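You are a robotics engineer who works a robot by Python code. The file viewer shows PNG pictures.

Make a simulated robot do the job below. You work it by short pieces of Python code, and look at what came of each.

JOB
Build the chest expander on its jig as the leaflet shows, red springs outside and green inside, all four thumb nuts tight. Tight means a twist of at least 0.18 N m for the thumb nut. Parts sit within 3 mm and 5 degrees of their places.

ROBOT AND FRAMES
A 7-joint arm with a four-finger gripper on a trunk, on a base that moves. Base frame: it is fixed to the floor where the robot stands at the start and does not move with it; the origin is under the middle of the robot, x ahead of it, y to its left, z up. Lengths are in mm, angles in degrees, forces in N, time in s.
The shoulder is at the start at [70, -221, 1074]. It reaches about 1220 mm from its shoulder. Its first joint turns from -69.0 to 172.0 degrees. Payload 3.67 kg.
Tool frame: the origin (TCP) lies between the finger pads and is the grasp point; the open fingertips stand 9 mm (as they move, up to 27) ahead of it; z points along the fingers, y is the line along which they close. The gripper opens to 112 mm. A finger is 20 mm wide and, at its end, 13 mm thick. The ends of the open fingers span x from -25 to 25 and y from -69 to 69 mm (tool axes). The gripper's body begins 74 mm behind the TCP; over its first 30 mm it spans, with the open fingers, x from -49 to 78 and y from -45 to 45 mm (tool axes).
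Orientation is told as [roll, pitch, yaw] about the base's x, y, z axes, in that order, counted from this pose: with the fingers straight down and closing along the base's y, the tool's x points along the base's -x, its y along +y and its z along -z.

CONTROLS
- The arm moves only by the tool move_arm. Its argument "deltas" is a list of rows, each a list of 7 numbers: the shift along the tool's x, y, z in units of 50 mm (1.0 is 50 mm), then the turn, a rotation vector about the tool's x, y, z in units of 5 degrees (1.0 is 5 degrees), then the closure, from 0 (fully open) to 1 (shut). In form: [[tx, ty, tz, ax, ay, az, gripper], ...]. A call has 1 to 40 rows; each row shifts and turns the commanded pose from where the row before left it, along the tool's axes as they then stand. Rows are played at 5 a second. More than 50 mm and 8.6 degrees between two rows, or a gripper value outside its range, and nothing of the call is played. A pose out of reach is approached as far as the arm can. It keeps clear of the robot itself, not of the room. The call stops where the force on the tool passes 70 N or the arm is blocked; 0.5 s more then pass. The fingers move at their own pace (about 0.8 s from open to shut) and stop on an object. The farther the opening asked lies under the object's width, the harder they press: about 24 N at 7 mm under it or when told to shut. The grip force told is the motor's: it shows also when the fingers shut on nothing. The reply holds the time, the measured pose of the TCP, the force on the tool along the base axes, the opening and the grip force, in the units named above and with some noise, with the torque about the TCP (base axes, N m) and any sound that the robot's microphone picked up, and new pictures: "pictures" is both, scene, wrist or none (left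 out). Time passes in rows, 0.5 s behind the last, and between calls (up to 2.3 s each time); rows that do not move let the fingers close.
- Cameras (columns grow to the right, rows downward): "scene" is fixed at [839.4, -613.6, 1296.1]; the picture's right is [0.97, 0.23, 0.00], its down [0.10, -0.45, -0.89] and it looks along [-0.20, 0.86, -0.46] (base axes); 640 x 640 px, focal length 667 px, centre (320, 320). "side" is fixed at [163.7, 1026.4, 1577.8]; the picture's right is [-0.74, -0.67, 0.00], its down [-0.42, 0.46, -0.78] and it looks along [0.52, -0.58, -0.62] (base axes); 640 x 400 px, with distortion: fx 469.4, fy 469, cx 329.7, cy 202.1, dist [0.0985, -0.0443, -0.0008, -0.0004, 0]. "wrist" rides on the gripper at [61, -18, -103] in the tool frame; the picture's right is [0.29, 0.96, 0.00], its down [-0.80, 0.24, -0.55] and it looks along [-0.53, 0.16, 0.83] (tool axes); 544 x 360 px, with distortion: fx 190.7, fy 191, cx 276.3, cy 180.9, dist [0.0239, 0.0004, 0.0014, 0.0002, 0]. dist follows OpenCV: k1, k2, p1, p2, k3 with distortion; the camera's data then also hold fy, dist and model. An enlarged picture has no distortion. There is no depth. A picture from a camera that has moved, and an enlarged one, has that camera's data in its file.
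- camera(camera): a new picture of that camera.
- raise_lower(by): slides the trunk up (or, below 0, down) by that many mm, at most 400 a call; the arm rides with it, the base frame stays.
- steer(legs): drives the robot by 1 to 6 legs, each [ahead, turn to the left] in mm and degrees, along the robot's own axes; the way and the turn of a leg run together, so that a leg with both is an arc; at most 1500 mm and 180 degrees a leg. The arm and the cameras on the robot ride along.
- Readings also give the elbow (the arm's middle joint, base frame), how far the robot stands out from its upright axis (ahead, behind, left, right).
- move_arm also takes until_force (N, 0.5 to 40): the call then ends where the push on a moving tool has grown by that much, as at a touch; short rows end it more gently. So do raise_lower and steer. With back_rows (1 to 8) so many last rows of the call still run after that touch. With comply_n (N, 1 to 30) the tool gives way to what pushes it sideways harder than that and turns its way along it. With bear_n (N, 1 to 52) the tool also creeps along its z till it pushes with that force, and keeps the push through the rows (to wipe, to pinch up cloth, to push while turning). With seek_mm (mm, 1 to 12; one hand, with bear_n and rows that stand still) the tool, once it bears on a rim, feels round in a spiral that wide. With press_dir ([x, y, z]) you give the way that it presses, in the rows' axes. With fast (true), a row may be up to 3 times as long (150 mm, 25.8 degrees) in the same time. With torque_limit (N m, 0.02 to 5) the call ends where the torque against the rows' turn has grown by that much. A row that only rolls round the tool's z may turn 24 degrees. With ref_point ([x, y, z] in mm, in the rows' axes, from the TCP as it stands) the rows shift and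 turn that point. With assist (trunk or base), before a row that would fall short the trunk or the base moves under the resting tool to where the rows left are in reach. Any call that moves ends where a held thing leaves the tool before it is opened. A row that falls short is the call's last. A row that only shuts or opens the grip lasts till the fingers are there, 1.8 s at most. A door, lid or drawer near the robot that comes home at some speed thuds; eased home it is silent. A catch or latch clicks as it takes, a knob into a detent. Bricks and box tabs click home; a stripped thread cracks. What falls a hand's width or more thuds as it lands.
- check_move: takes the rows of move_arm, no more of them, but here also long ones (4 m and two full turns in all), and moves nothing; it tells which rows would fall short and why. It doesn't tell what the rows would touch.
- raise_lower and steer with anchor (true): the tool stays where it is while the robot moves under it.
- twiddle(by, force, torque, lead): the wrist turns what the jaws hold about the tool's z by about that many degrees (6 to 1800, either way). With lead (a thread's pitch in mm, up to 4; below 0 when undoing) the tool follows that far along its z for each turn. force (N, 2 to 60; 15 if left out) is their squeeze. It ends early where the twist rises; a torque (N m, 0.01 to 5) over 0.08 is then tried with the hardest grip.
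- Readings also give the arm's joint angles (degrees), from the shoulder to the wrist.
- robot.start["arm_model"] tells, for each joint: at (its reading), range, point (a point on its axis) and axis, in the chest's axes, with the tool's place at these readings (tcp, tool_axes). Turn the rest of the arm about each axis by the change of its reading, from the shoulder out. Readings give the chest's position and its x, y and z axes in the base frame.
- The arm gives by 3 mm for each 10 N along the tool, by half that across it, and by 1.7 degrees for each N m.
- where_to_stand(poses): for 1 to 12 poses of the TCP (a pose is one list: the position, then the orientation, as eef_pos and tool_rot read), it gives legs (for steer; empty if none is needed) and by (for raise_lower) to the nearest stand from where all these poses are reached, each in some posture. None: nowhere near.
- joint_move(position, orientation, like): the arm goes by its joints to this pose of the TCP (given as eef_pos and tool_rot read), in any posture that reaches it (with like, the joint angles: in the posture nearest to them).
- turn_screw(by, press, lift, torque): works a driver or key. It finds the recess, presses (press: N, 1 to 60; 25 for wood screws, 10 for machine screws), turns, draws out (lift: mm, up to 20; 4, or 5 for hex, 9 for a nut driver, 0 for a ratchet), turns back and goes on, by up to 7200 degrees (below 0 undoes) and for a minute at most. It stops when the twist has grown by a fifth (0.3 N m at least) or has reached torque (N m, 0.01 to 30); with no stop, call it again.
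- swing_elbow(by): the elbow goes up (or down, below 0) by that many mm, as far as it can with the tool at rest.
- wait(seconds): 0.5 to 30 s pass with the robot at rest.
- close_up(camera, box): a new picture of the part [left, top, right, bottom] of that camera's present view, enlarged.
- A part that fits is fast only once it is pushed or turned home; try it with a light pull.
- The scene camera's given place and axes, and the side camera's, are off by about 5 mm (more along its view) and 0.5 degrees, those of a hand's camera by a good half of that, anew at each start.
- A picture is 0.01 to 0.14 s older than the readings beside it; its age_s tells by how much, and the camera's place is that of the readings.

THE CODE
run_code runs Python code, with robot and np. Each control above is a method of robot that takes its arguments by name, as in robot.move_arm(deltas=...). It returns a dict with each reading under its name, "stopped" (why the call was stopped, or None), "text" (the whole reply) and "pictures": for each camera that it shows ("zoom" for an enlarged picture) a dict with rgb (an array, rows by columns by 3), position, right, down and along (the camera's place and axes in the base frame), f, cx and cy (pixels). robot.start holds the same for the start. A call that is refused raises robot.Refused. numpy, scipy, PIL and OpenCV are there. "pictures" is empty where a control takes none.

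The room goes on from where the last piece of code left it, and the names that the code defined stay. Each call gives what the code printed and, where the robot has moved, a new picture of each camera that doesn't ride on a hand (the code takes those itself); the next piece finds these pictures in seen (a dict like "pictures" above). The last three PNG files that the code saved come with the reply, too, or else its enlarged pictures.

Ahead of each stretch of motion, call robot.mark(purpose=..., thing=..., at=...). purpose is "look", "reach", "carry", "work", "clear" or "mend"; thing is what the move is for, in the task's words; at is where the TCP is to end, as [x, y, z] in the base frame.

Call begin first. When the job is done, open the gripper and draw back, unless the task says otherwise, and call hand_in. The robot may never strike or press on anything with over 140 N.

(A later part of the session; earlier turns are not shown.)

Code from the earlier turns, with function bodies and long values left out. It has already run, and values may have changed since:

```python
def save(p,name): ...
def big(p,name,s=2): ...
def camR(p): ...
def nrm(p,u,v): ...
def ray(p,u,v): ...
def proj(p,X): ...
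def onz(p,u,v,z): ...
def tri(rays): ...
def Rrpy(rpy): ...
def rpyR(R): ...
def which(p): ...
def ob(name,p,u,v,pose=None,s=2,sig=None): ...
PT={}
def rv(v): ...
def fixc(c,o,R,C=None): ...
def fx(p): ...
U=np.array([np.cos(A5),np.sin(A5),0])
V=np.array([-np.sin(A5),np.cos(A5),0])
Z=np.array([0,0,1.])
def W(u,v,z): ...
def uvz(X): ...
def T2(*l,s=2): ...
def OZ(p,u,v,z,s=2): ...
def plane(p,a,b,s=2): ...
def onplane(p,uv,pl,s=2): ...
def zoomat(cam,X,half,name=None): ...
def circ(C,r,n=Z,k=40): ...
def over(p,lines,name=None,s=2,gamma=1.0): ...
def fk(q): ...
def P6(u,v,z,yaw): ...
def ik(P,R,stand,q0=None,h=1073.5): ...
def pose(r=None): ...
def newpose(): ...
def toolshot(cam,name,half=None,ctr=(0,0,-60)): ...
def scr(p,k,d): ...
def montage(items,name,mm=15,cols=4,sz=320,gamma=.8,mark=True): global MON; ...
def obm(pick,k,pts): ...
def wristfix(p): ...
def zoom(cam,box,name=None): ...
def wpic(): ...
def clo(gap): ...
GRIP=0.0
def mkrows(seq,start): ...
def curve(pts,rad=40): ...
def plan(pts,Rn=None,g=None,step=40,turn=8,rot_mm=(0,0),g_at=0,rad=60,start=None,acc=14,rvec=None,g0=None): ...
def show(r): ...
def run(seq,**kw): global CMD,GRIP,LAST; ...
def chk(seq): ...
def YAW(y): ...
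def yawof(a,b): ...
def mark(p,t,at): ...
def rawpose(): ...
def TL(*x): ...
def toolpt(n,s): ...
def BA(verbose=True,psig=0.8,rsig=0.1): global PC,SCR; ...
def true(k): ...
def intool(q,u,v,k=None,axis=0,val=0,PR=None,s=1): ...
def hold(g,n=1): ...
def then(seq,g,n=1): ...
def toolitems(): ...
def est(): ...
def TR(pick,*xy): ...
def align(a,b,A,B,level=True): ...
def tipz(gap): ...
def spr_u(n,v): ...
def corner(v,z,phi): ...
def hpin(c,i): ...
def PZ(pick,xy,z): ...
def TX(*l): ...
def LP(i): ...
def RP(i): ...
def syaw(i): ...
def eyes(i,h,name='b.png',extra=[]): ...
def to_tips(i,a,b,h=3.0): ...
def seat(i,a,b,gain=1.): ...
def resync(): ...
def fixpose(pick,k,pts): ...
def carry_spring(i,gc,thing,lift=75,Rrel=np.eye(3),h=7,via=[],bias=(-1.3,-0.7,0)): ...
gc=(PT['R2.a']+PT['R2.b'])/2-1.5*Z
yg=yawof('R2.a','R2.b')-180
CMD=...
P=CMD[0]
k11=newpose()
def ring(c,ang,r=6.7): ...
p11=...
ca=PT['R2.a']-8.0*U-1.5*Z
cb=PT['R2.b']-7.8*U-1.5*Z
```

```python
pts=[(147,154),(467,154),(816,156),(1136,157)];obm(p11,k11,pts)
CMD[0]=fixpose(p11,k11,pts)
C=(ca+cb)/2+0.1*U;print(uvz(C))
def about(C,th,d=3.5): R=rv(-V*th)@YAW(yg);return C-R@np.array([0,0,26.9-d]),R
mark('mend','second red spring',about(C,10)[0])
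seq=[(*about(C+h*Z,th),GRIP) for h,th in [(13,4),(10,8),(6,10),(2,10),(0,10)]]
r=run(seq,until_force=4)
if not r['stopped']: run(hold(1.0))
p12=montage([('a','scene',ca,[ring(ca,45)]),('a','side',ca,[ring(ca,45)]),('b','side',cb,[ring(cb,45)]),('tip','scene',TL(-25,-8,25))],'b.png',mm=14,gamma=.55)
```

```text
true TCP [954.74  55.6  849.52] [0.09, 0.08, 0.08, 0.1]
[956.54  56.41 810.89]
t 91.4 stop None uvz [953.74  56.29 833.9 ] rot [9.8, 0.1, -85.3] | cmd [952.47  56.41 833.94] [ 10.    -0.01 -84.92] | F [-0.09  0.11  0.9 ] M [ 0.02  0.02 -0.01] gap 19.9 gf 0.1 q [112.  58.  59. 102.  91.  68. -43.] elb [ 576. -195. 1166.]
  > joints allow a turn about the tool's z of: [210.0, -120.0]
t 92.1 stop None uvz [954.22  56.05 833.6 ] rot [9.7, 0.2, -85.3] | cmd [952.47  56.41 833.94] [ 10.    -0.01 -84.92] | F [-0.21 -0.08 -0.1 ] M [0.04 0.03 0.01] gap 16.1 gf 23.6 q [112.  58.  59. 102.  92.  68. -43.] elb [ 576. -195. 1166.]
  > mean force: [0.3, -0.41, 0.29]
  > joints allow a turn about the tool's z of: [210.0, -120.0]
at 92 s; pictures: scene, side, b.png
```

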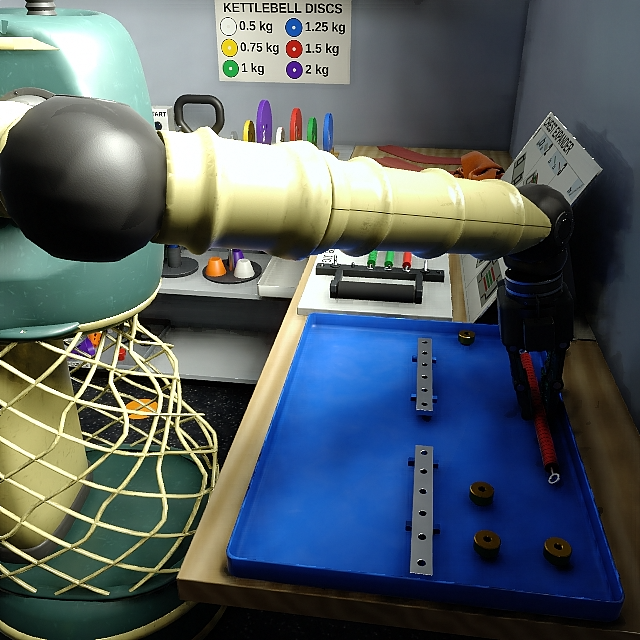

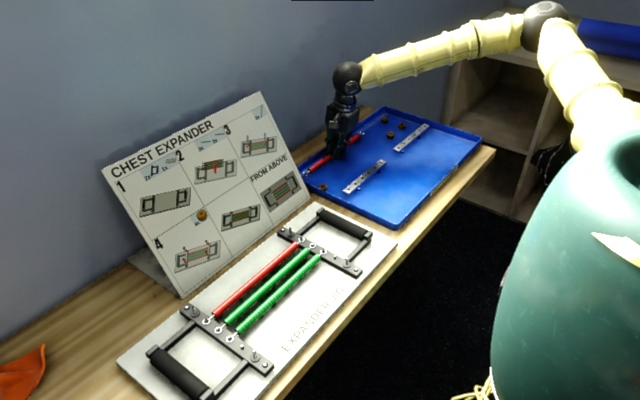

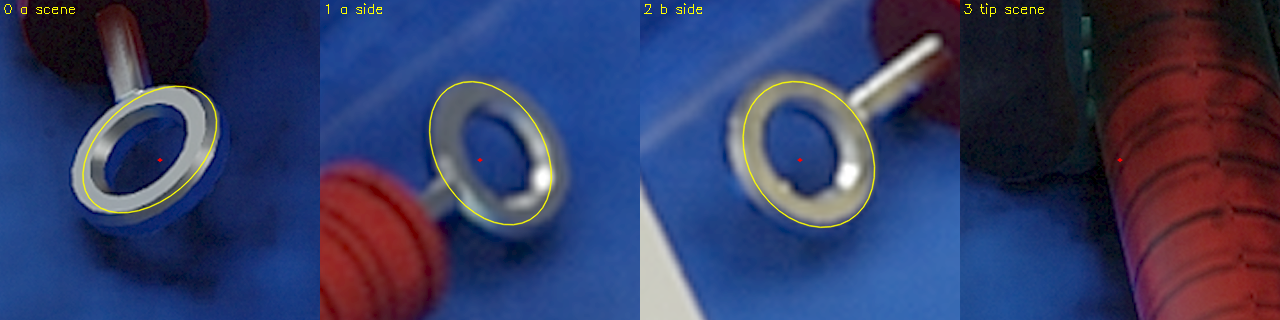

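```python
P=resync();C2=W(715,70,C[2])
Pn,Rn=about(C2+11*Z,-24)
mark('mend','second red spring',about(C2+3*Z,-24)[0])
seq=plan([P+50*Z-4*U,Pn+38*Z,Pn],Rn,rot_mm=(50,15),rad=30,acc=9,step=35);chk(seq);run(seq)
r=run(plan([Pn-9.5*Z],step=3,acc=2),until_force=2.5)
P,R=est();Cn=P+R@[0,0,23.4];print(uvz(Cn))
ca,cb=Cn-140*R[:,0],Cn+140*R[:,0]
p12=montage([('a','scene',ca,[ring(ca,13)]),('a','side',ca,[ring(ca,13)]),('b','side',cb,[ring(cb,13)]),('tip','scene',TL(-25,8,25))],'b.png',mm=14,gamma=.7)
```

```text
12 rows: every row is in reach
t 94.9 stop None uvz [723.8   69.38 842.9 ] rot [-24.1, -0.1, -85.1] | cmd [724.52  70.   843.27] [-24.     0.03 -84.93] | F [-0.3  -1.18 -1.2 ] M [ 0.02 -0.02  0.  ] gap 16.1 gf 23.5 q [115.  64.  56. 117. 114.  91. -39.] elb [ 529. -237. 1161.]
  > joints allow a turn about the tool's z of: [250.0, -130.0]
t 96.7 stop stopped in row 4: the force on the tool changed by as much as was asked; the commanded pose now lies on the row's line, as far along as the tool got uvz [724.67  70.11 835.9 ] rot [-24.1, -0.1, -85.1] | cmd [724.52  70.   833.77] [-24.     0.03 -84.93] | F [ 0.41  0.06 -1.4 ] M [0.02 0.02 0.02] gap 16.1 gf 23.9 q [115.  64.  56. 117. 113.  90. -39.] elb [ 531. -231. 1163.]
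  > joints allow a turn about the tool's z of: [250.0, -130.0]
  > stopped in row 4: the force on the tool changed by as much as was asked; the commanded pose now lies on the row's line, as far along as the tool got
[715.07  70.38 814.3 ]
at 97 s; pictures: scene, side, b.png
```

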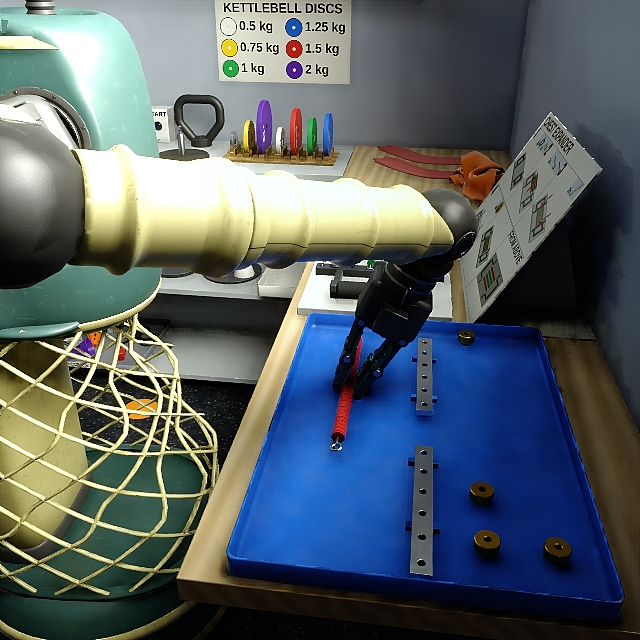

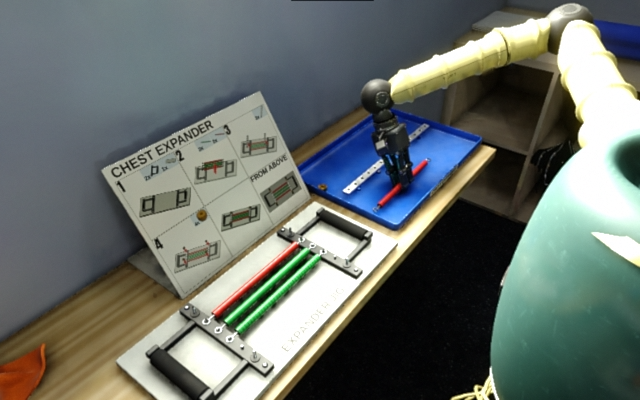

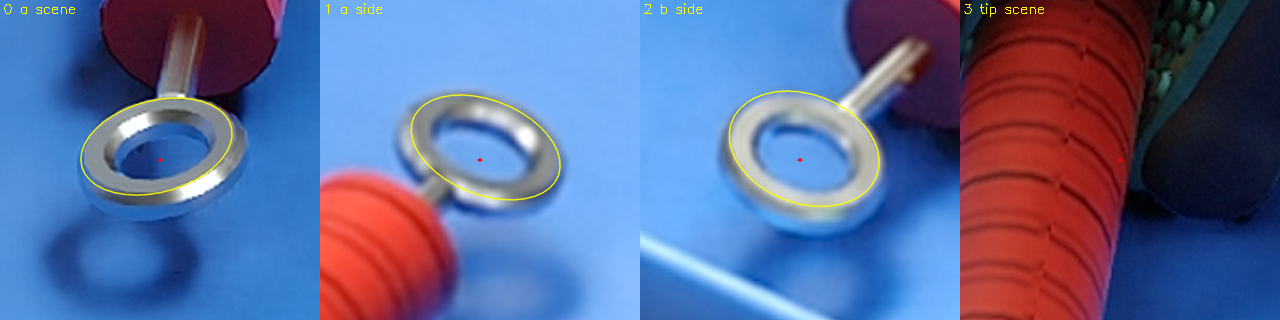

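```python
CMD=[est()[0],Rn]
run([(CMD[0]+0.7*Z,Rn,clo(21))])
ca[2]=cb[2]=C[2]
p12=montage([('a','scene',ca,[ring(ca,0)]),('a','side',ca,[ring(ca,0)]),('b','side',cb,[ring(cb,0)]),('tip','scene',TL(-25,0,25))],'b.png',mm=14,gamma=.7)
```

```text
t 97.2 stop None uvz [724.96  69.98 836.5 ] rot [-24.1, 0.0, -85.1] | cmd [724.63  70.42 836.36] [-24.     0.03 -84.93] | F [-1.22 -0.19  1.1 ] M [0.03 0.04 0.  ] gap 20.1 gf 0.0 q [115.  64.  56. 117. 113.  90. -39.] elb [ 533. -236. 1162.]
  > joints allow a turn about the tool's z of: [250.0, -130.0]
at 97 s; pictures: scene, side, b.png
```

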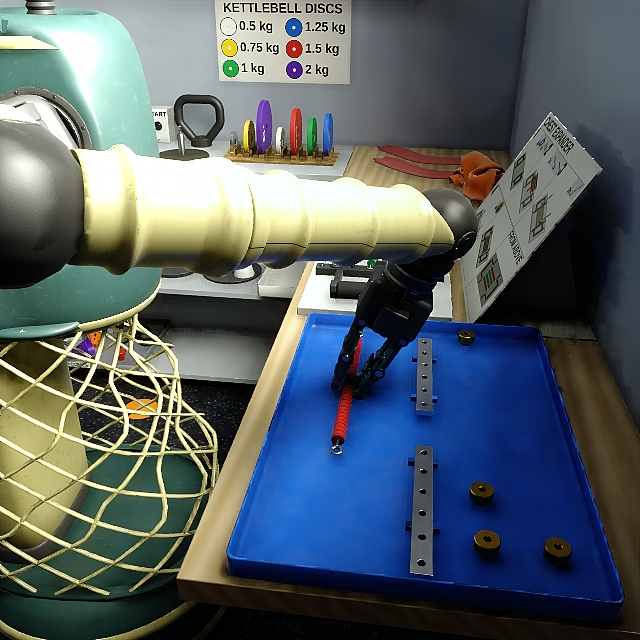

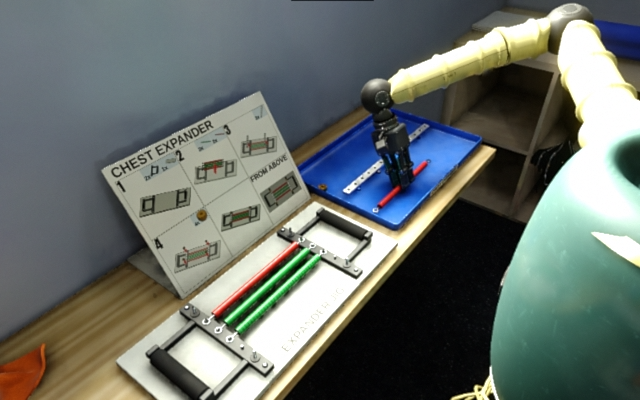

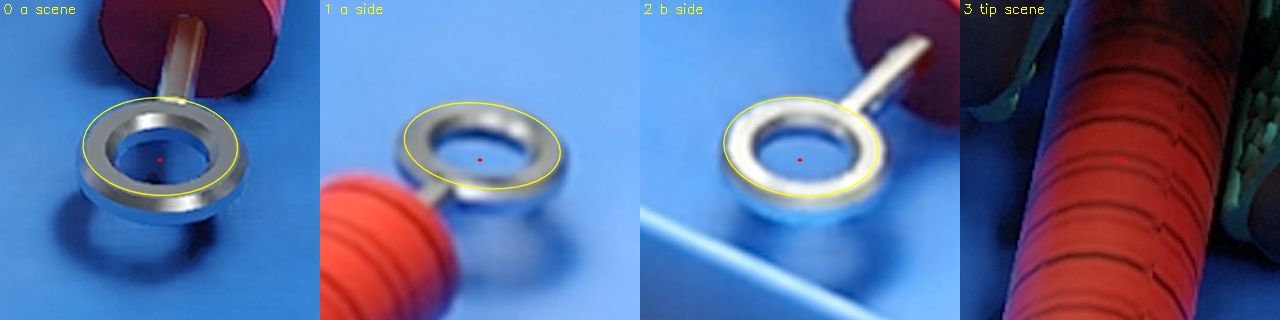

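```python
a=TR(p12,(162,150),(482,149));b=PZ(p12,(803,150),a[2]);gc=(a+b)/2-1.5*Z;yg=np.degrees(np.arctan2(*(b-a)[1::-1]))-180;print(yg)
seq=[(*about(gc,th,d),clo(g)) for th,d,g in [(-19,0,21),(-11,1.2,25),(-4,3.2,25),(0,4.8,25)]]
mark('mend','second red spring',seq[-1][0])
r=run(then(seq,1.0))
p12=montage([('a','scene',ca,[ring(ca,0)]),('a','side',ca,[ring(ca,0)]),('b','side',cb,[ring(cb,0)]),('tip','scene',TL(-25,0,25))],'b.png',mm=14,gamma=.7)
```

```text
tri [714.96 -69.68 812.01] [0.08, 0.08]
  onz b [715.12 210.25 812.01]
-85.03208238853655
t 98.9 stop None uvz [713.7   69.86 833.3 ] rot [0.0, -0.1, -85.2] | cmd [715.04  70.29 832.61] [  0.     0.   -85.03] | F [-0.39  0.13 -0.6 ] M [-0.02  0.02  0.  ] gap 15.2 gf 24.7 q [119.  73.  55. 131.  91.  79. -30.] elb [ 471. -276. 1140.]
  > joints allow a turn about the tool's z of: [200.0, -140.0]
at 99 s; pictures: scene, side, b.png
```

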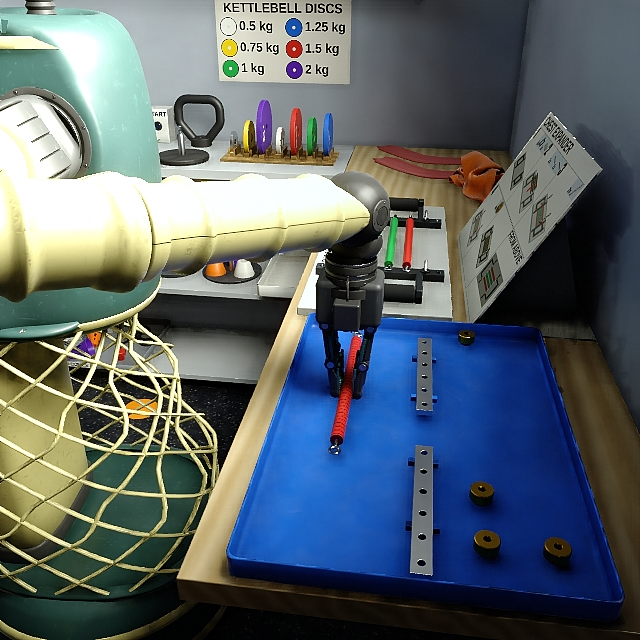

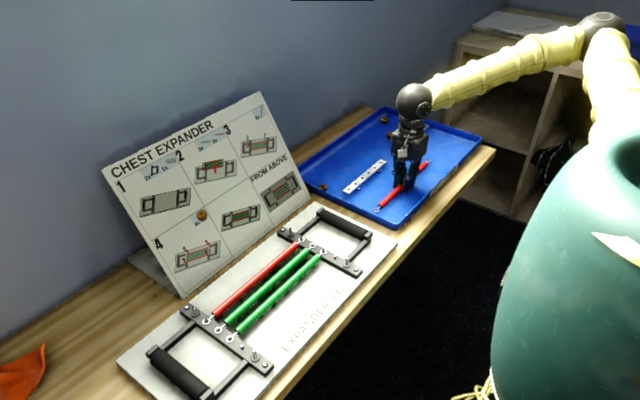

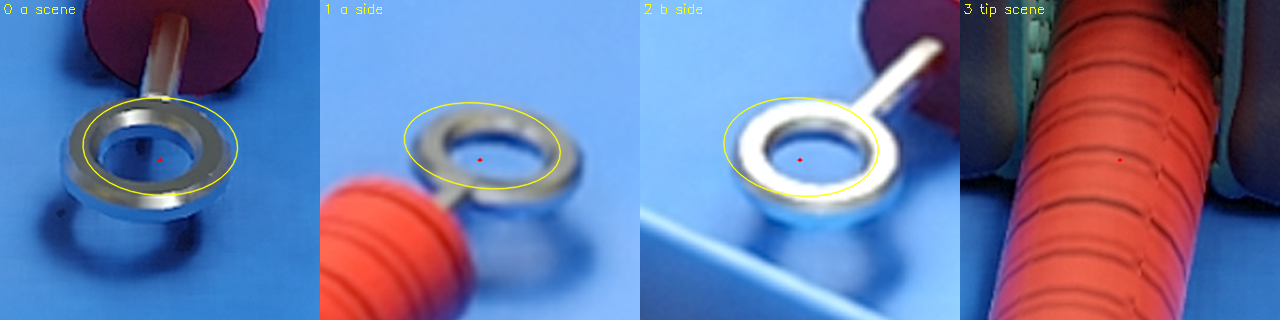

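```python
carry_spring(1,gc,'second red spring',lift=85,bias=(-1.5,-0.7,0))
pe=eyes(1,7)
```

```text
off [ 0.21  0.74 22.07]
20 rows: every row is in reach
t 103.4 stop None uvz [685.59 563.09 866.3 ] rot [0.0, -0.1, -85.1] | cmd [682.85 561.91 866.62] [  0.     0.   -84.84] | F [-0.21 -1.29 -0.8 ] M [ 0.01 -0.01  0.  ] gap 15.2 gf 23.3 q [112.  12.  70. 114. 105.  68.  10.] elb [ 710.  178. 1258.]
  > joints allow a turn about the tool's z of: [200.0, -180.0]
at 103 s; pictures: scene, side, b.png
```

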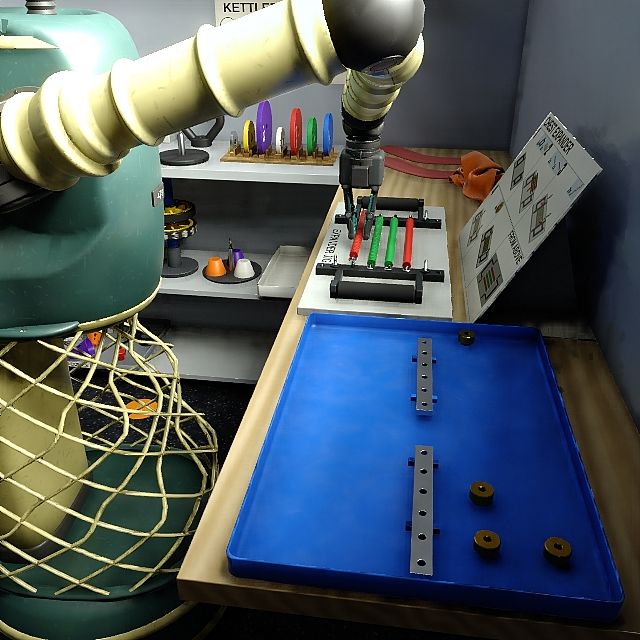

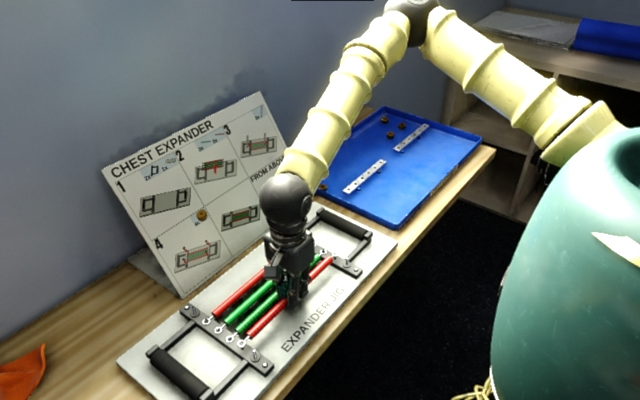

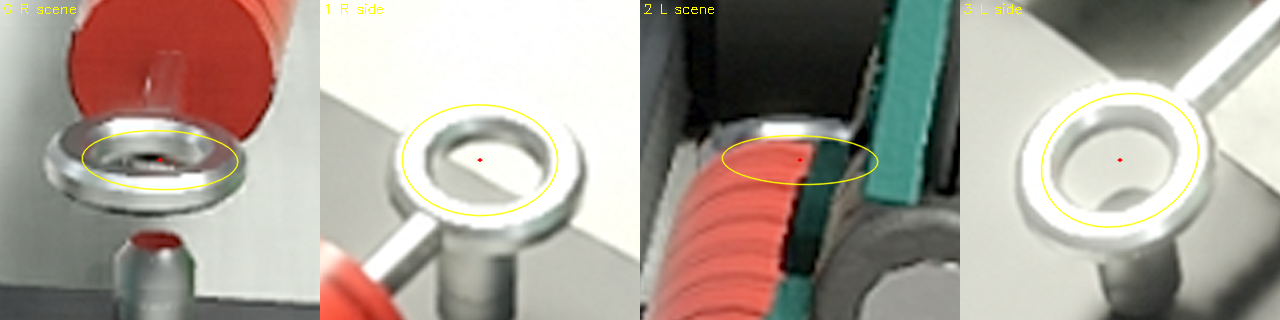

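```python
a=TR(pe,(147,152),(488,164));b=TR(pe,(802,146),(1114,158));print(uvz(RP(1)),uvz(LP(1)),np.linalg.norm(a-b))
to_tips(1,a,b);pe=eyes(1,3)
```

```text
tri [683.74 423.19 846.5 ] [0.01, 0.01]
  tri [683.98 703.3  846.94] [0.06, 0.06]
[684.75 422.85 839.05] [683.95 702.78 839.05] 280.1177558954289
  corr rot(uvz) [-0.09 -0.    0.21] shift [ 0.49 -0.43  0.  ]
t 104.1 stop None uvz [683.73 561.35 862.2 ] rot [0.0, -0.1, -85.1] | cmd [683.35 561.51 861.96] [ -0.    -0.09 -84.63] | F [ 0.02  0.2  -2.5 ] M [ 0.02 -0.01  0.01] gap 15.2 gf 23.9 q [112.  12.  70. 114. 104.  68.  10.] elb [ 712.  179. 1254.]
  > joints allow a turn about the tool's z of: [200.0, -180.0]
at 104 s; pictures: scene, side, b.png
```

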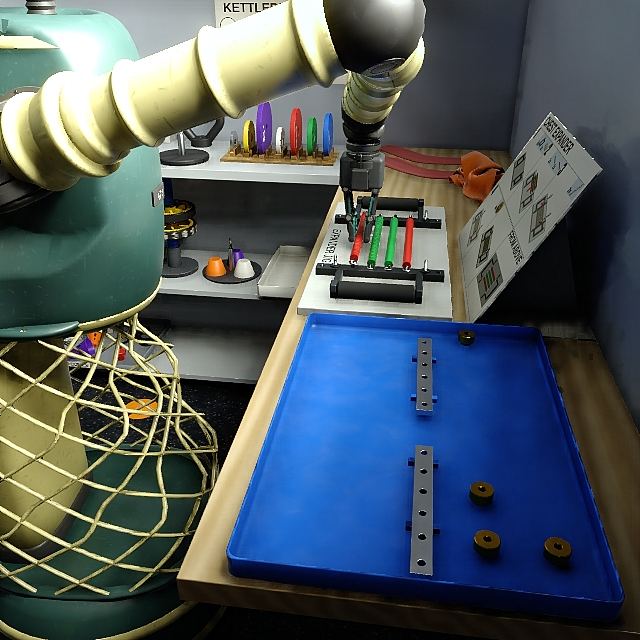

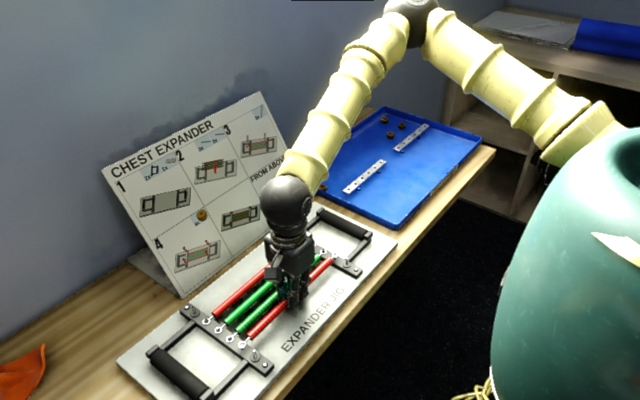

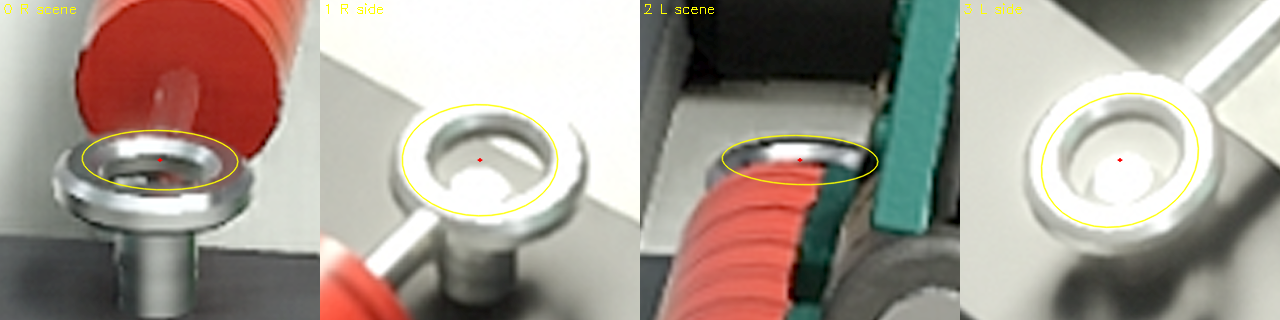

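```python
a=TR(pe,(154,170),(489,160));b=TR(pe,(804,168),(1122,151));seat(1,a,b);pe=eyes(1,-6)
ZB=PT['B1.1'][2]
b21=onz(fx(seen['scene']),421.5,563,ZB);b26=onz(fx(seen['scene']),423.5,452.5,ZB)
pb_=montage([(n,c,X) for n,X in [('B1.1',PT['B1.1']),('B1.6',PT['B1.6']),('B2.1',b21),('B2.6',b26)] for c in ('scene','side')],'c.png',mm=10)
```

```text
tri [684.44 422.06 841.57] [0.05, 0.05]
  tri [684.44 702.02 841.76] [0.12, 0.12]
  corr rot(uvz) [-0.04 -0.    0.16] shift [-0.09  0.78  0.  ]
t 105.3 stop None uvz [684.83 562.45 852.1 ] rot [-0.2, -0.1, -84.7] | cmd [683.27 562.3  853.24] [ -0.    -0.13 -84.47] | F [ 0.57 -0.35 -1.7 ] M [ 0.01 -0.02 -0.07] gap 15.2 gf 23.9 q [111.  12.  69. 114. 104.  68.  10.] elb [ 712.  179. 1248.]
  > joints allow a turn about the tool's z of: [200.0, -180.0]
at 105 s; pictures: scene, side, b.png, c.png
```

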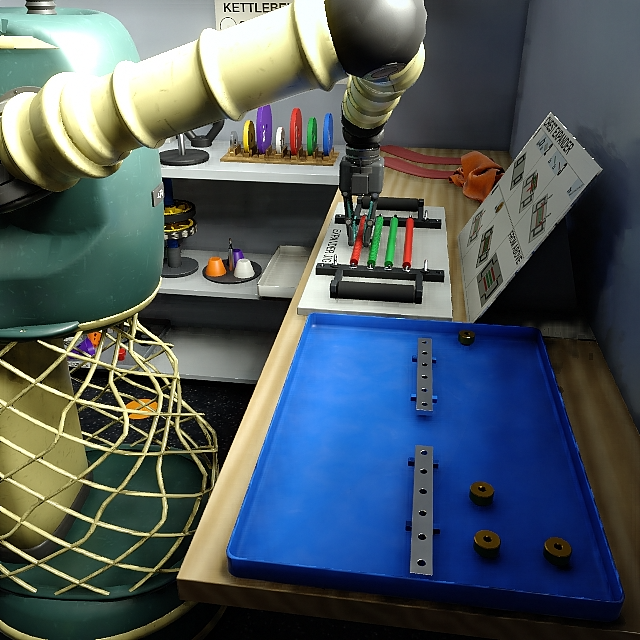

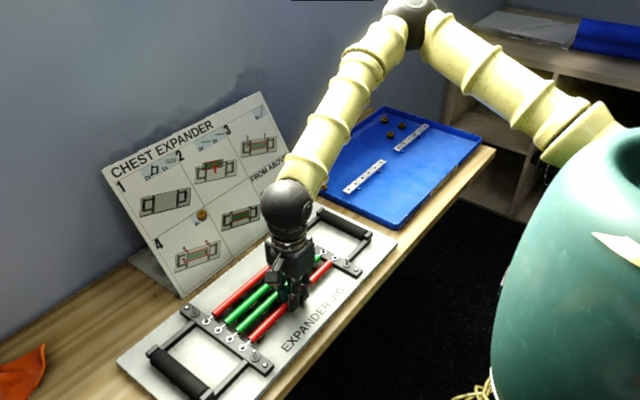

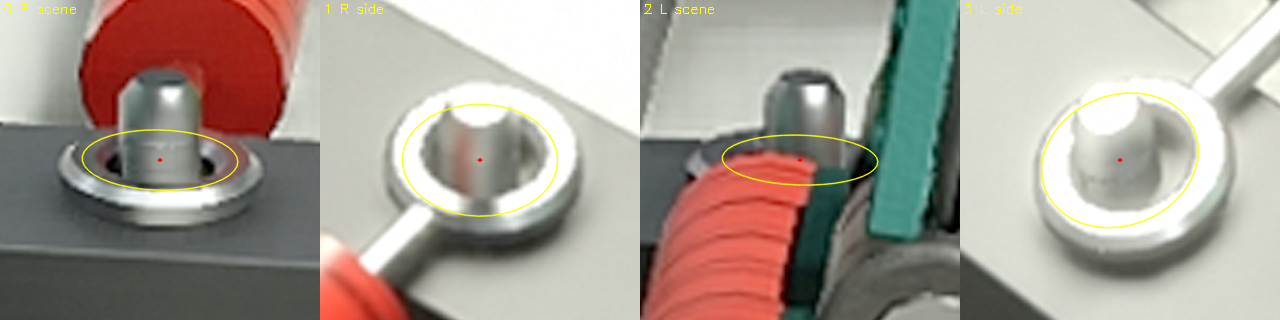

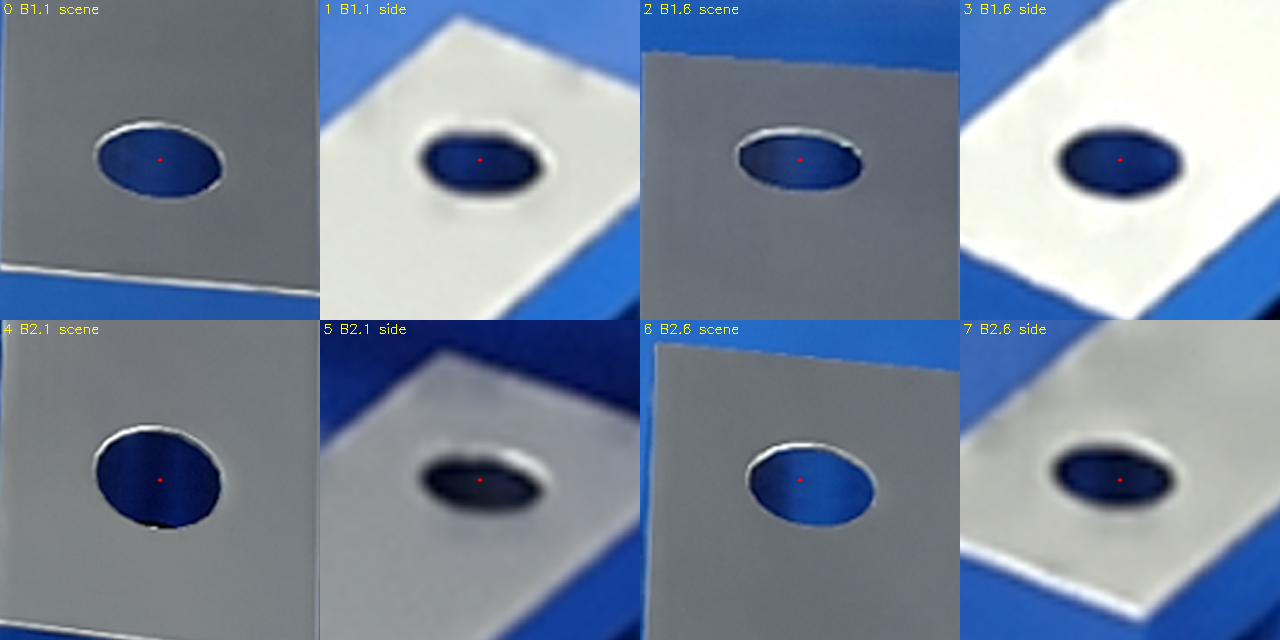

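```python
b21=TR(pb_,(158,477),(484,481));b26=TR(pb_,(812,485),(1115,475))
P=resync()
mark('clear','second red spring',P+60*Z)
run(hold(clo(20)))
bc=(PT['B1.1']+PT['B1.6'])/2;yb=yawof('B1.1','B1.6')-180
tgt=bc+(27-4.8)*Z
mark('reach','first bar',tgt)
seq=plan([P+75*Z,tgt+85*Z,tgt+14*Z],YAW(yb),clo(32),rot_mm=(50,20),rad=45,acc=10,g_at=45);run(seq)
k12=newpose();p12=montage(toolitems()+[(n,c,PT[n]) for n,c in [('B1.1','scene'),('B1.6','side')]],'b.png',mm=10,gamma=.6)
```

```text
tri [ 813.1  -228.84  818.49] [0.09, 0.09]
  tri [814.74 -68.78 818.36] [0.08, 0.08]
t 105.8 stop None uvz [685.22 562.32 851.8 ] rot [-0.2, -0.1, -84.7] | cmd [683.84 562.33 852.64] [ -0.04  -0.12 -84.53] | F [ 1.03 -0.89  0.1 ] M [-0.03 -0.01  0.02] gap 20.2 gf 0.1 q [111.  12.  69. 114. 104.  68.   9.] elb [ 712.  179. 1248.]
  > mean force: [-0.01, -0.04, -0.2]
  > joints allow a turn about the tool's z of: [200.0, -180.0]
t 109.9 stop None uvz [813.71 106.89 855.8 ] rot [0.0, -0.1, -85.0] | cmd [814.53 107.86 854.6 ] [  0.     0.   -84.87] | F [-0.16 -0.69 -1.  ] M [-0.01  0.02  0.02] gap 32.2 gf 0.0 q [116.  61.  59. 118.  97.  77. -33.] elb [ 546. -218. 1178.]
  > joints allow a turn about the tool's z of: [200.0, -140.0]
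at 110 s; pictures: scene, side, b.png
```

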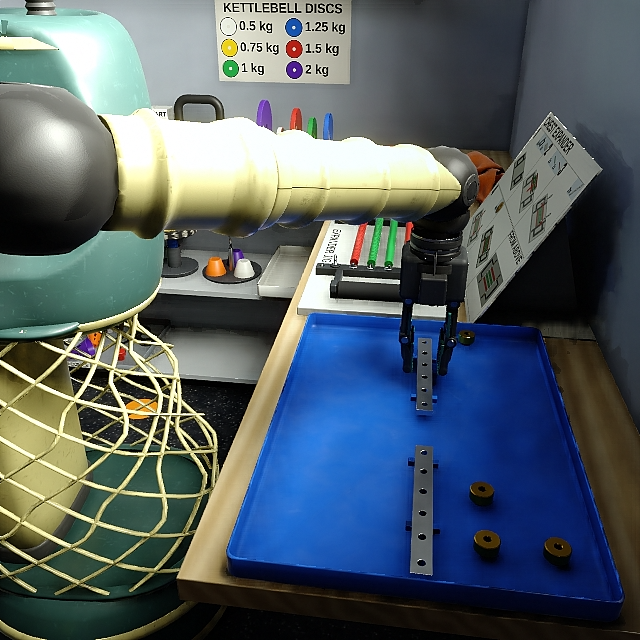

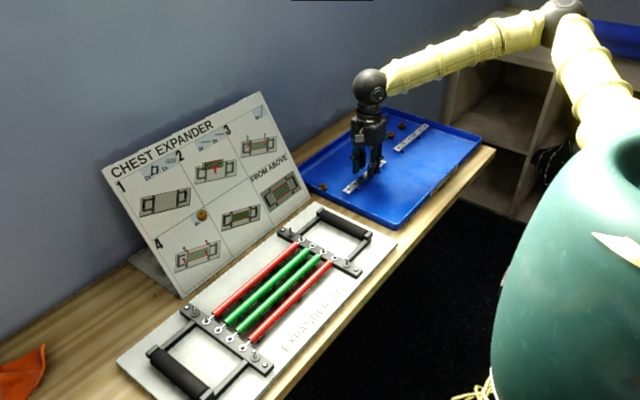

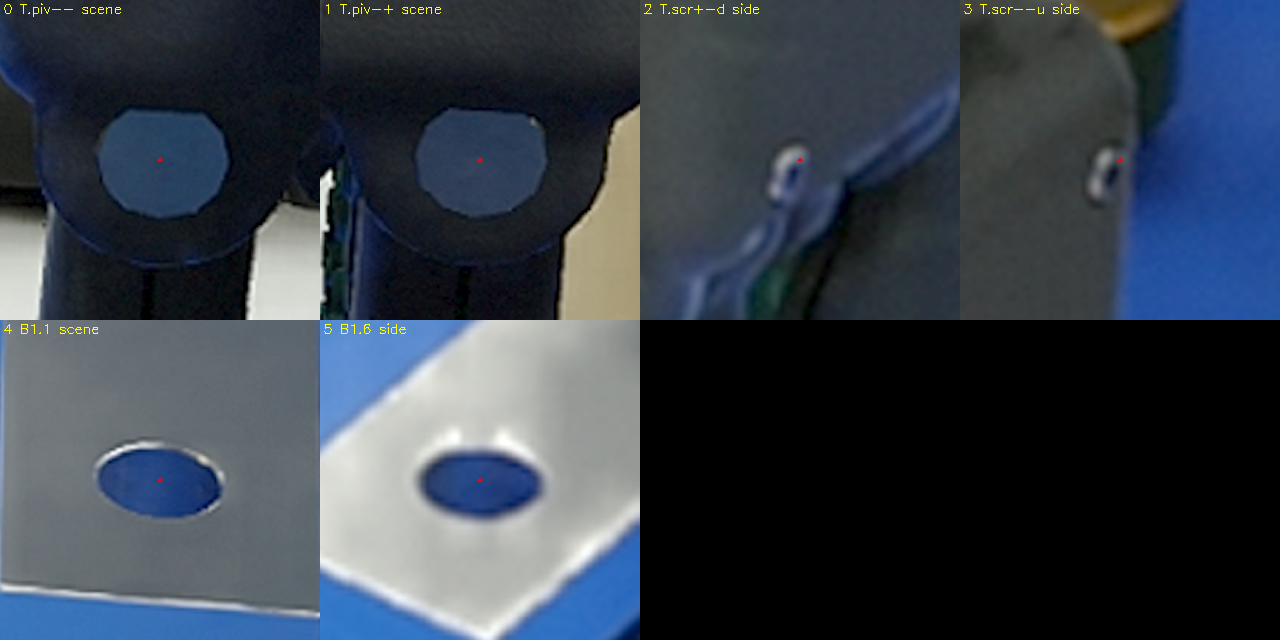

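```python
pts=[(164,159),(482,158),(790,174),(1107,175)]
CMD[0]=fixpose(p12,k12,pts)
r=run(then(plan([tgt],step=8,acc=5),1.0))
ps=montage([(n,c,X) for n,X in [('L0',LP(0)),('L5',LP(5)),('R0',RP(0)),('R5',RP(5))] for c in ('scene','side')]+[('B1.1','scene',PT['B1.1']),('B1.6','side',PT['B1.6']),('tip','scene',TL(-25,10,27))],'b.png',mm=10)
```

```text
true TCP [813.75 108.08 855.29] [0.11, 0.12, 0.15, 0.11]
t 111.2 stop None uvz [814.72 106.9  840.4 ] rot [-0.1, -0.1, -85.0] | cmd [814.53 107.86 840.6 ] [  0.     0.   -84.87] | F [-0.64 -0.45 -0.3 ] M [ 0.02 -0.01  0.02] gap 20.1 gf 23.5 q [115.  61.  58. 118.  96.  76. -33.] elb [ 550. -215. 1176.]
  > joints allow a turn about the tool's z of: [200.0, -140.0]
at 111 s; pictures: scene, side, b.png
```

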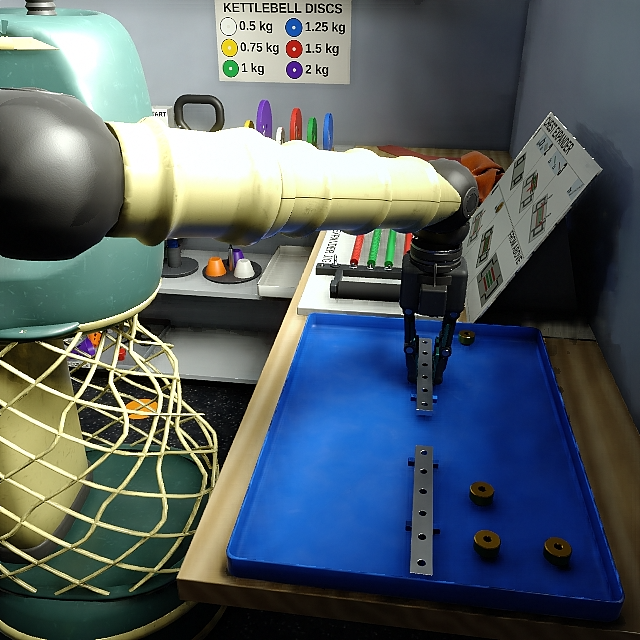

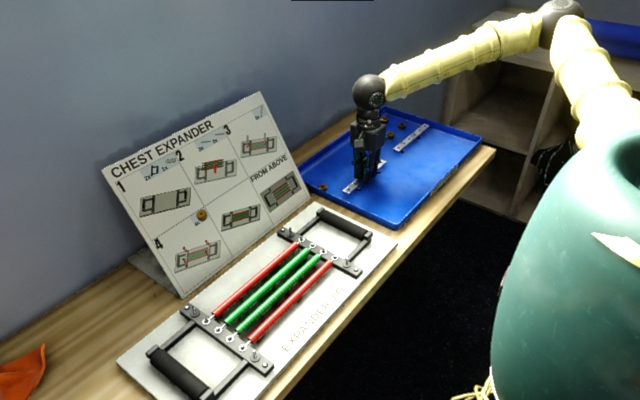

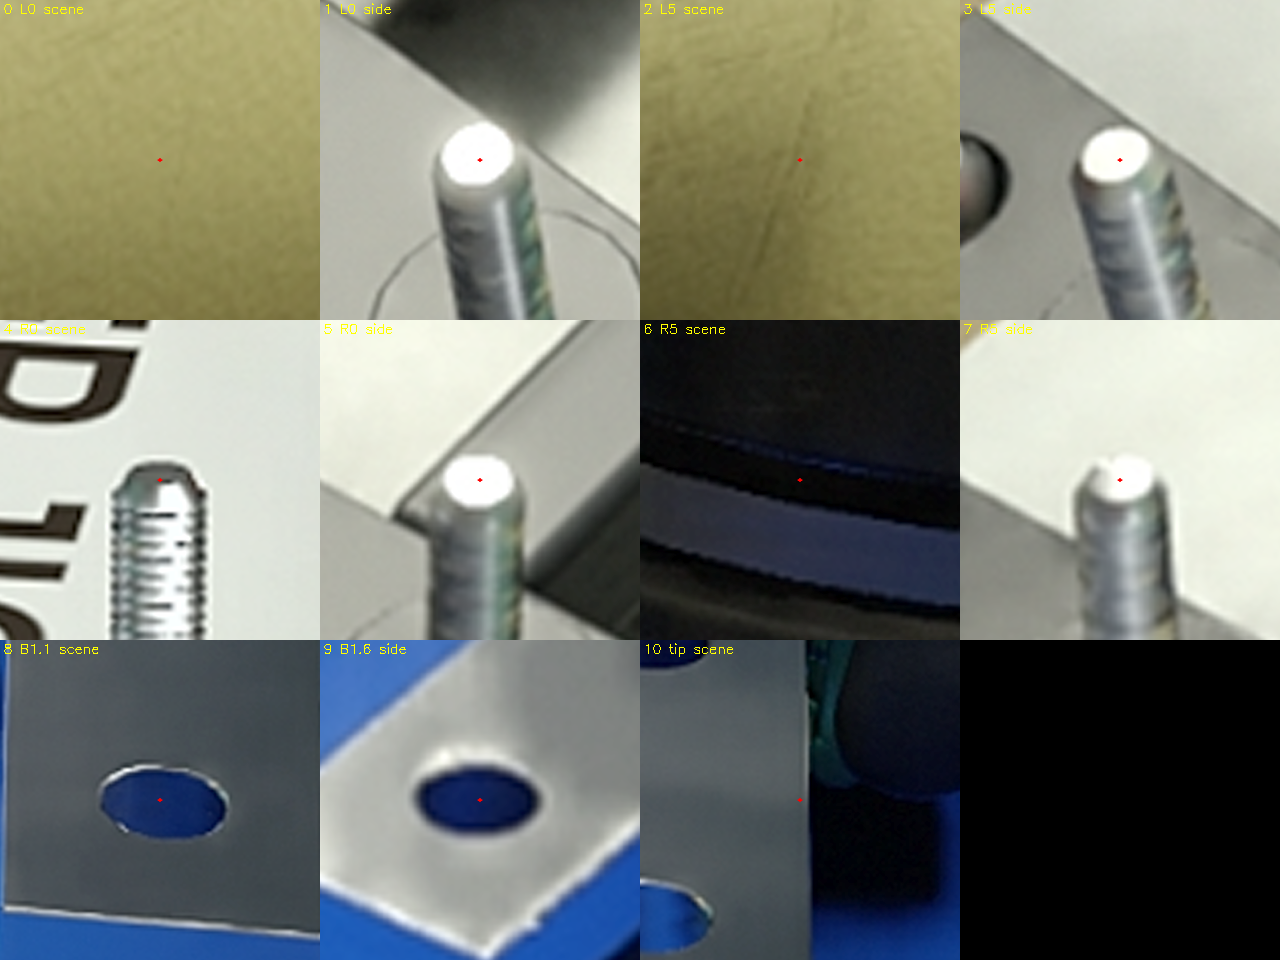

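```python
R0_=TR(ps,(160,472),(479,481));zs_=R0_[2];zp=zs_-13
L0=PZ(ps,(477,154),zs_);L5=PZ(ps,(1115,155),zs_);R5=PZ(ps,(1120,479),zs_)
def carry_bar(A,B,bc,thing,h=12.5,bias=(-1.5,-0.8,0)):
    P,R=est();CMD[0]=(P+CMD[0])/2;off=R.T@(bc-CMD[0]);print('off',off);off[1]=0
    Rn=YAW(np.degrees(np.arctan2(*(B-A)[1::-1]))-180);tgt=(A+B)/2+h*Z-Rn@off+W(*bias)
    seq=plan([CMD[0]+75*Z,tgt+40*Z,tgt],Rn,rot_mm=(70,35),rad=38,acc=9,step=38);chk(seq)
    mark('carry',thing,tgt-(h+8)*Z);run(seq)
def holes(A,B,h,name='b.png'):
    a,b=A+h*Z,B+h*Z
    return montage([('near','scene',a,[circ(a,4)]),('near','side',a,[circ(a,4)]),('far','scene',b,[circ(b,4)]),('far','wrist',b,[circ(b,4)]),('far','side',b,[circ(b,4)])],name,mm=10,gamma=.8)
carry_bar(L0,L5,bc,'first bar');ph=holes(L0,L5,12.5)
```

```text
tri [652.64 423.15 852.38] [0.07, 0.07]
  onz L0 [652.2  702.7  852.38]
  onz L5 [812.27 703.   852.38]
  onz R5 [812.52 423.41 852.38]
off [ 0.59 -0.09 22.18]
22 rows: every row is in reach
t 116.2 stop None uvz [732.62 703.73 886.  ] rot [0.0, 0.0, -175.2] | cmd [730.15 702.05 887.06] [   0.      0.   -174.89] | F [-0.35  0.53 -0.7 ] M [-0.02  0.02  0.02] gap 20.1 gf 23.0 q [116.  -4.  67.  93. 117.  66.  90.] elb [ 673.  318. 1288.]
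  > joints allow a turn about the tool's z of: [100.0, -260.0]
at 116 s; pictures: scene, side, b.png
```

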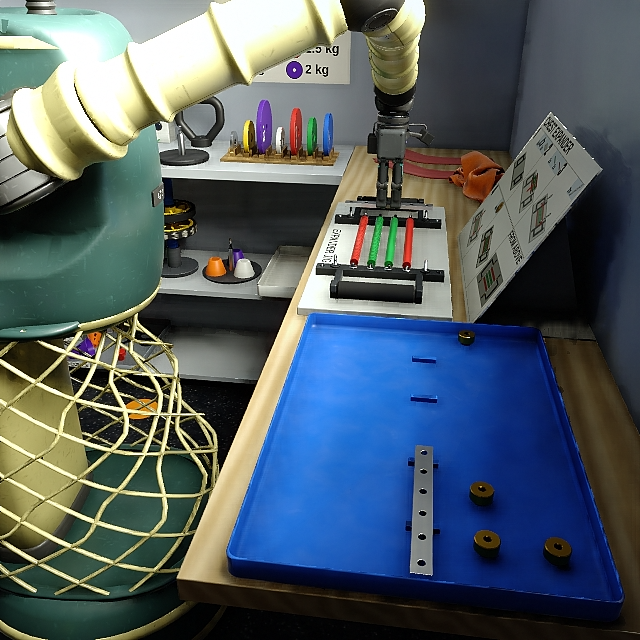

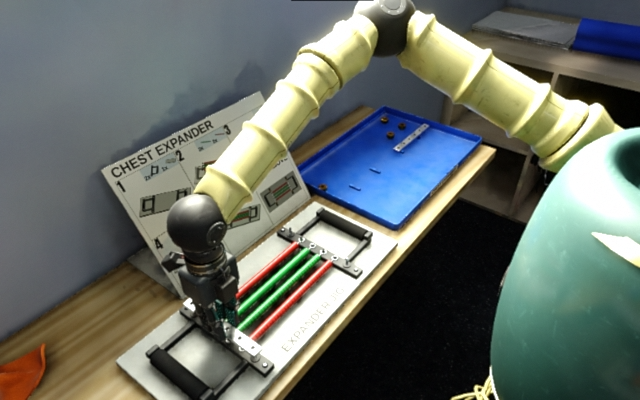

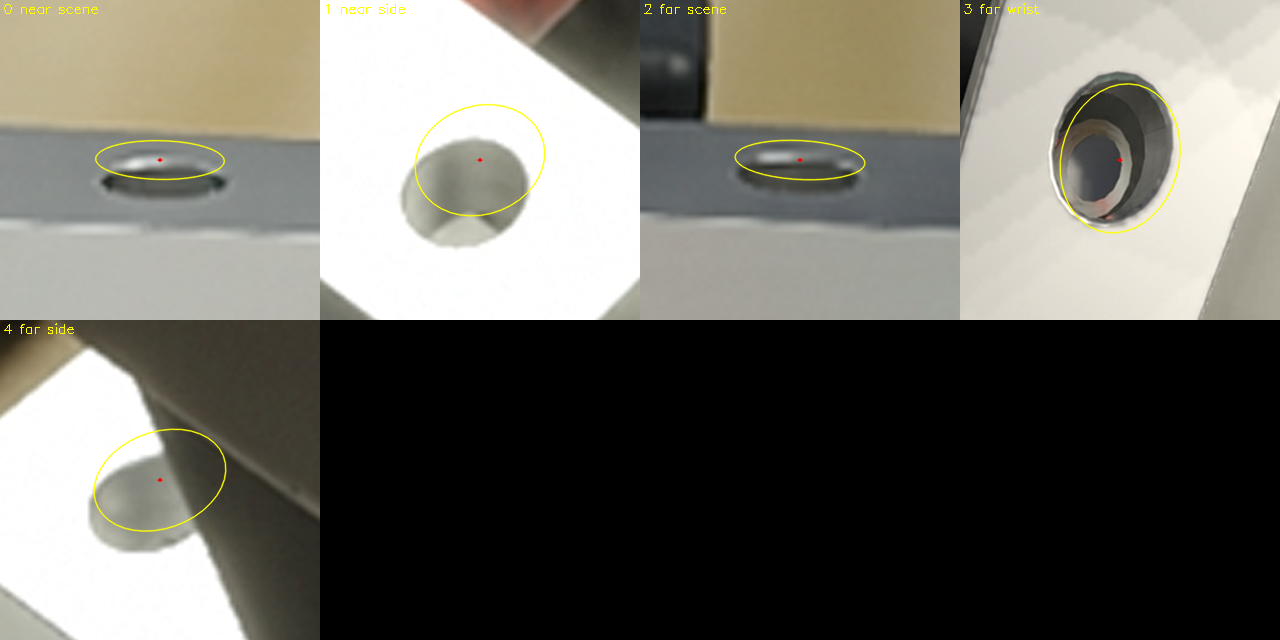

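```python
a=TR(ph,(164,177),(466,193));b=TR(ph,(799,174),(154,503))
def bar_tips(a,b,A,B,h=8):
    Pa,Ra=align(a,b,A,B);dz=(a[2]+b[2])/2-zs_-h
    run([(Pa-dz*.4*Z,Ra,1.),(Pa-dz*Z,Ra,1.)],until_force=5)
bar_tips(a,b,L0,L5);ph=holes(L0,L5,8)
```

```text
tri [652.24 704.25 863.27] [0.1, 0.1]
  tri [812.23 703.89 863.65] [0.09, 0.09]
  corr rot(uvz) [-0.    0.14  0.24] shift [ 0.   -1.22  0.  ]
t 117.0 stop None uvz [733.49 702.14 883.9 ] rot [0.0, 0.0, -174.7] | cmd [730.21 700.82 883.98] [  -0.     -0.14 -174.65] | F [ 0.54 -0.75 -0.2 ] M [-0.01 -0.03  0.  ] gap 20.1 gf 24.0 q [116.  -4.  66.  94. 117.  66.  90.] elb [ 676.  318. 1287.]
  > joints allow a turn about the tool's z of: [100.0, -260.0]
at 117 s; pictures: scene, side, b.png
```

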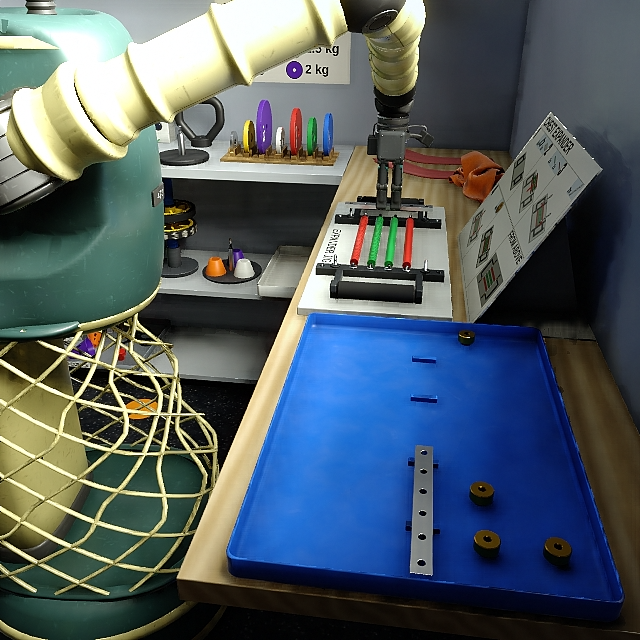

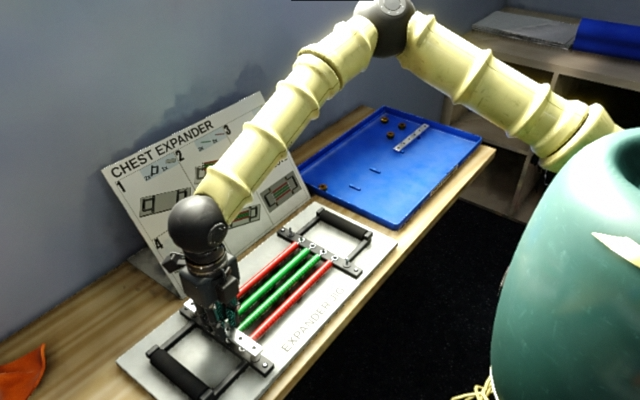

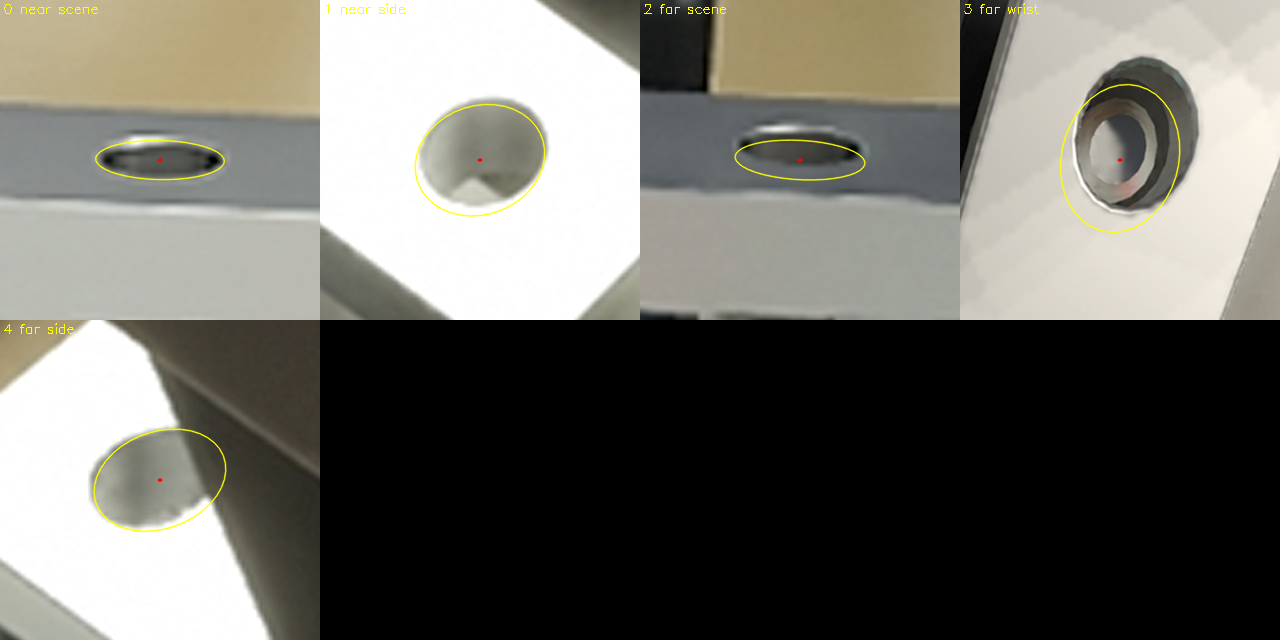

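```python
a=TR(ph,(161,156),(483,151));b=TR(ph,(799,146),(156,478))
def bar_seat(a,b,A,B):
    Pa,Ra=align(a,b,A,B,level=False);dz=(a[2]+b[2])/2-844.6
    return run([(Pa-dz*f*Z,Ra,1.) for f in (.1,.3,.6,.85,1)],until_force=5)
bar_seat(a,b,L0,L5);zoomat('scene',(L0+L5)/2,55,'a.png');zoomat('side',(L0+L5)/2,70,'c.png');
```

```text
tri [652.3  702.29 860.77] [0.0, 0.0]
  tri [812.1  703.36 861.12] [0.07, 0.07]
  corr rot(uvz) [ 0.    0.   -0.28] shift [0.04 0.03 0.  ]
t 118.6 stop None uvz [730.64 701.69 867.5 ] rot [0.1, -0.1, -175.1] | cmd [730.24 700.86 867.64] [  -0.     -0.14 -174.93] | F [-0.74  0.77 -0.1 ] M [ 0.02 -0.   -0.02] gap 20.1 gf 24.3 q [115.  -4.  66.  94. 116.  65.  91.] elb [ 678.  322. 1278.]
  > joints allow a turn about the tool's z of: [100.0, -260.0]
at 119 s; pictures: scene, side, a.png, c.png
```

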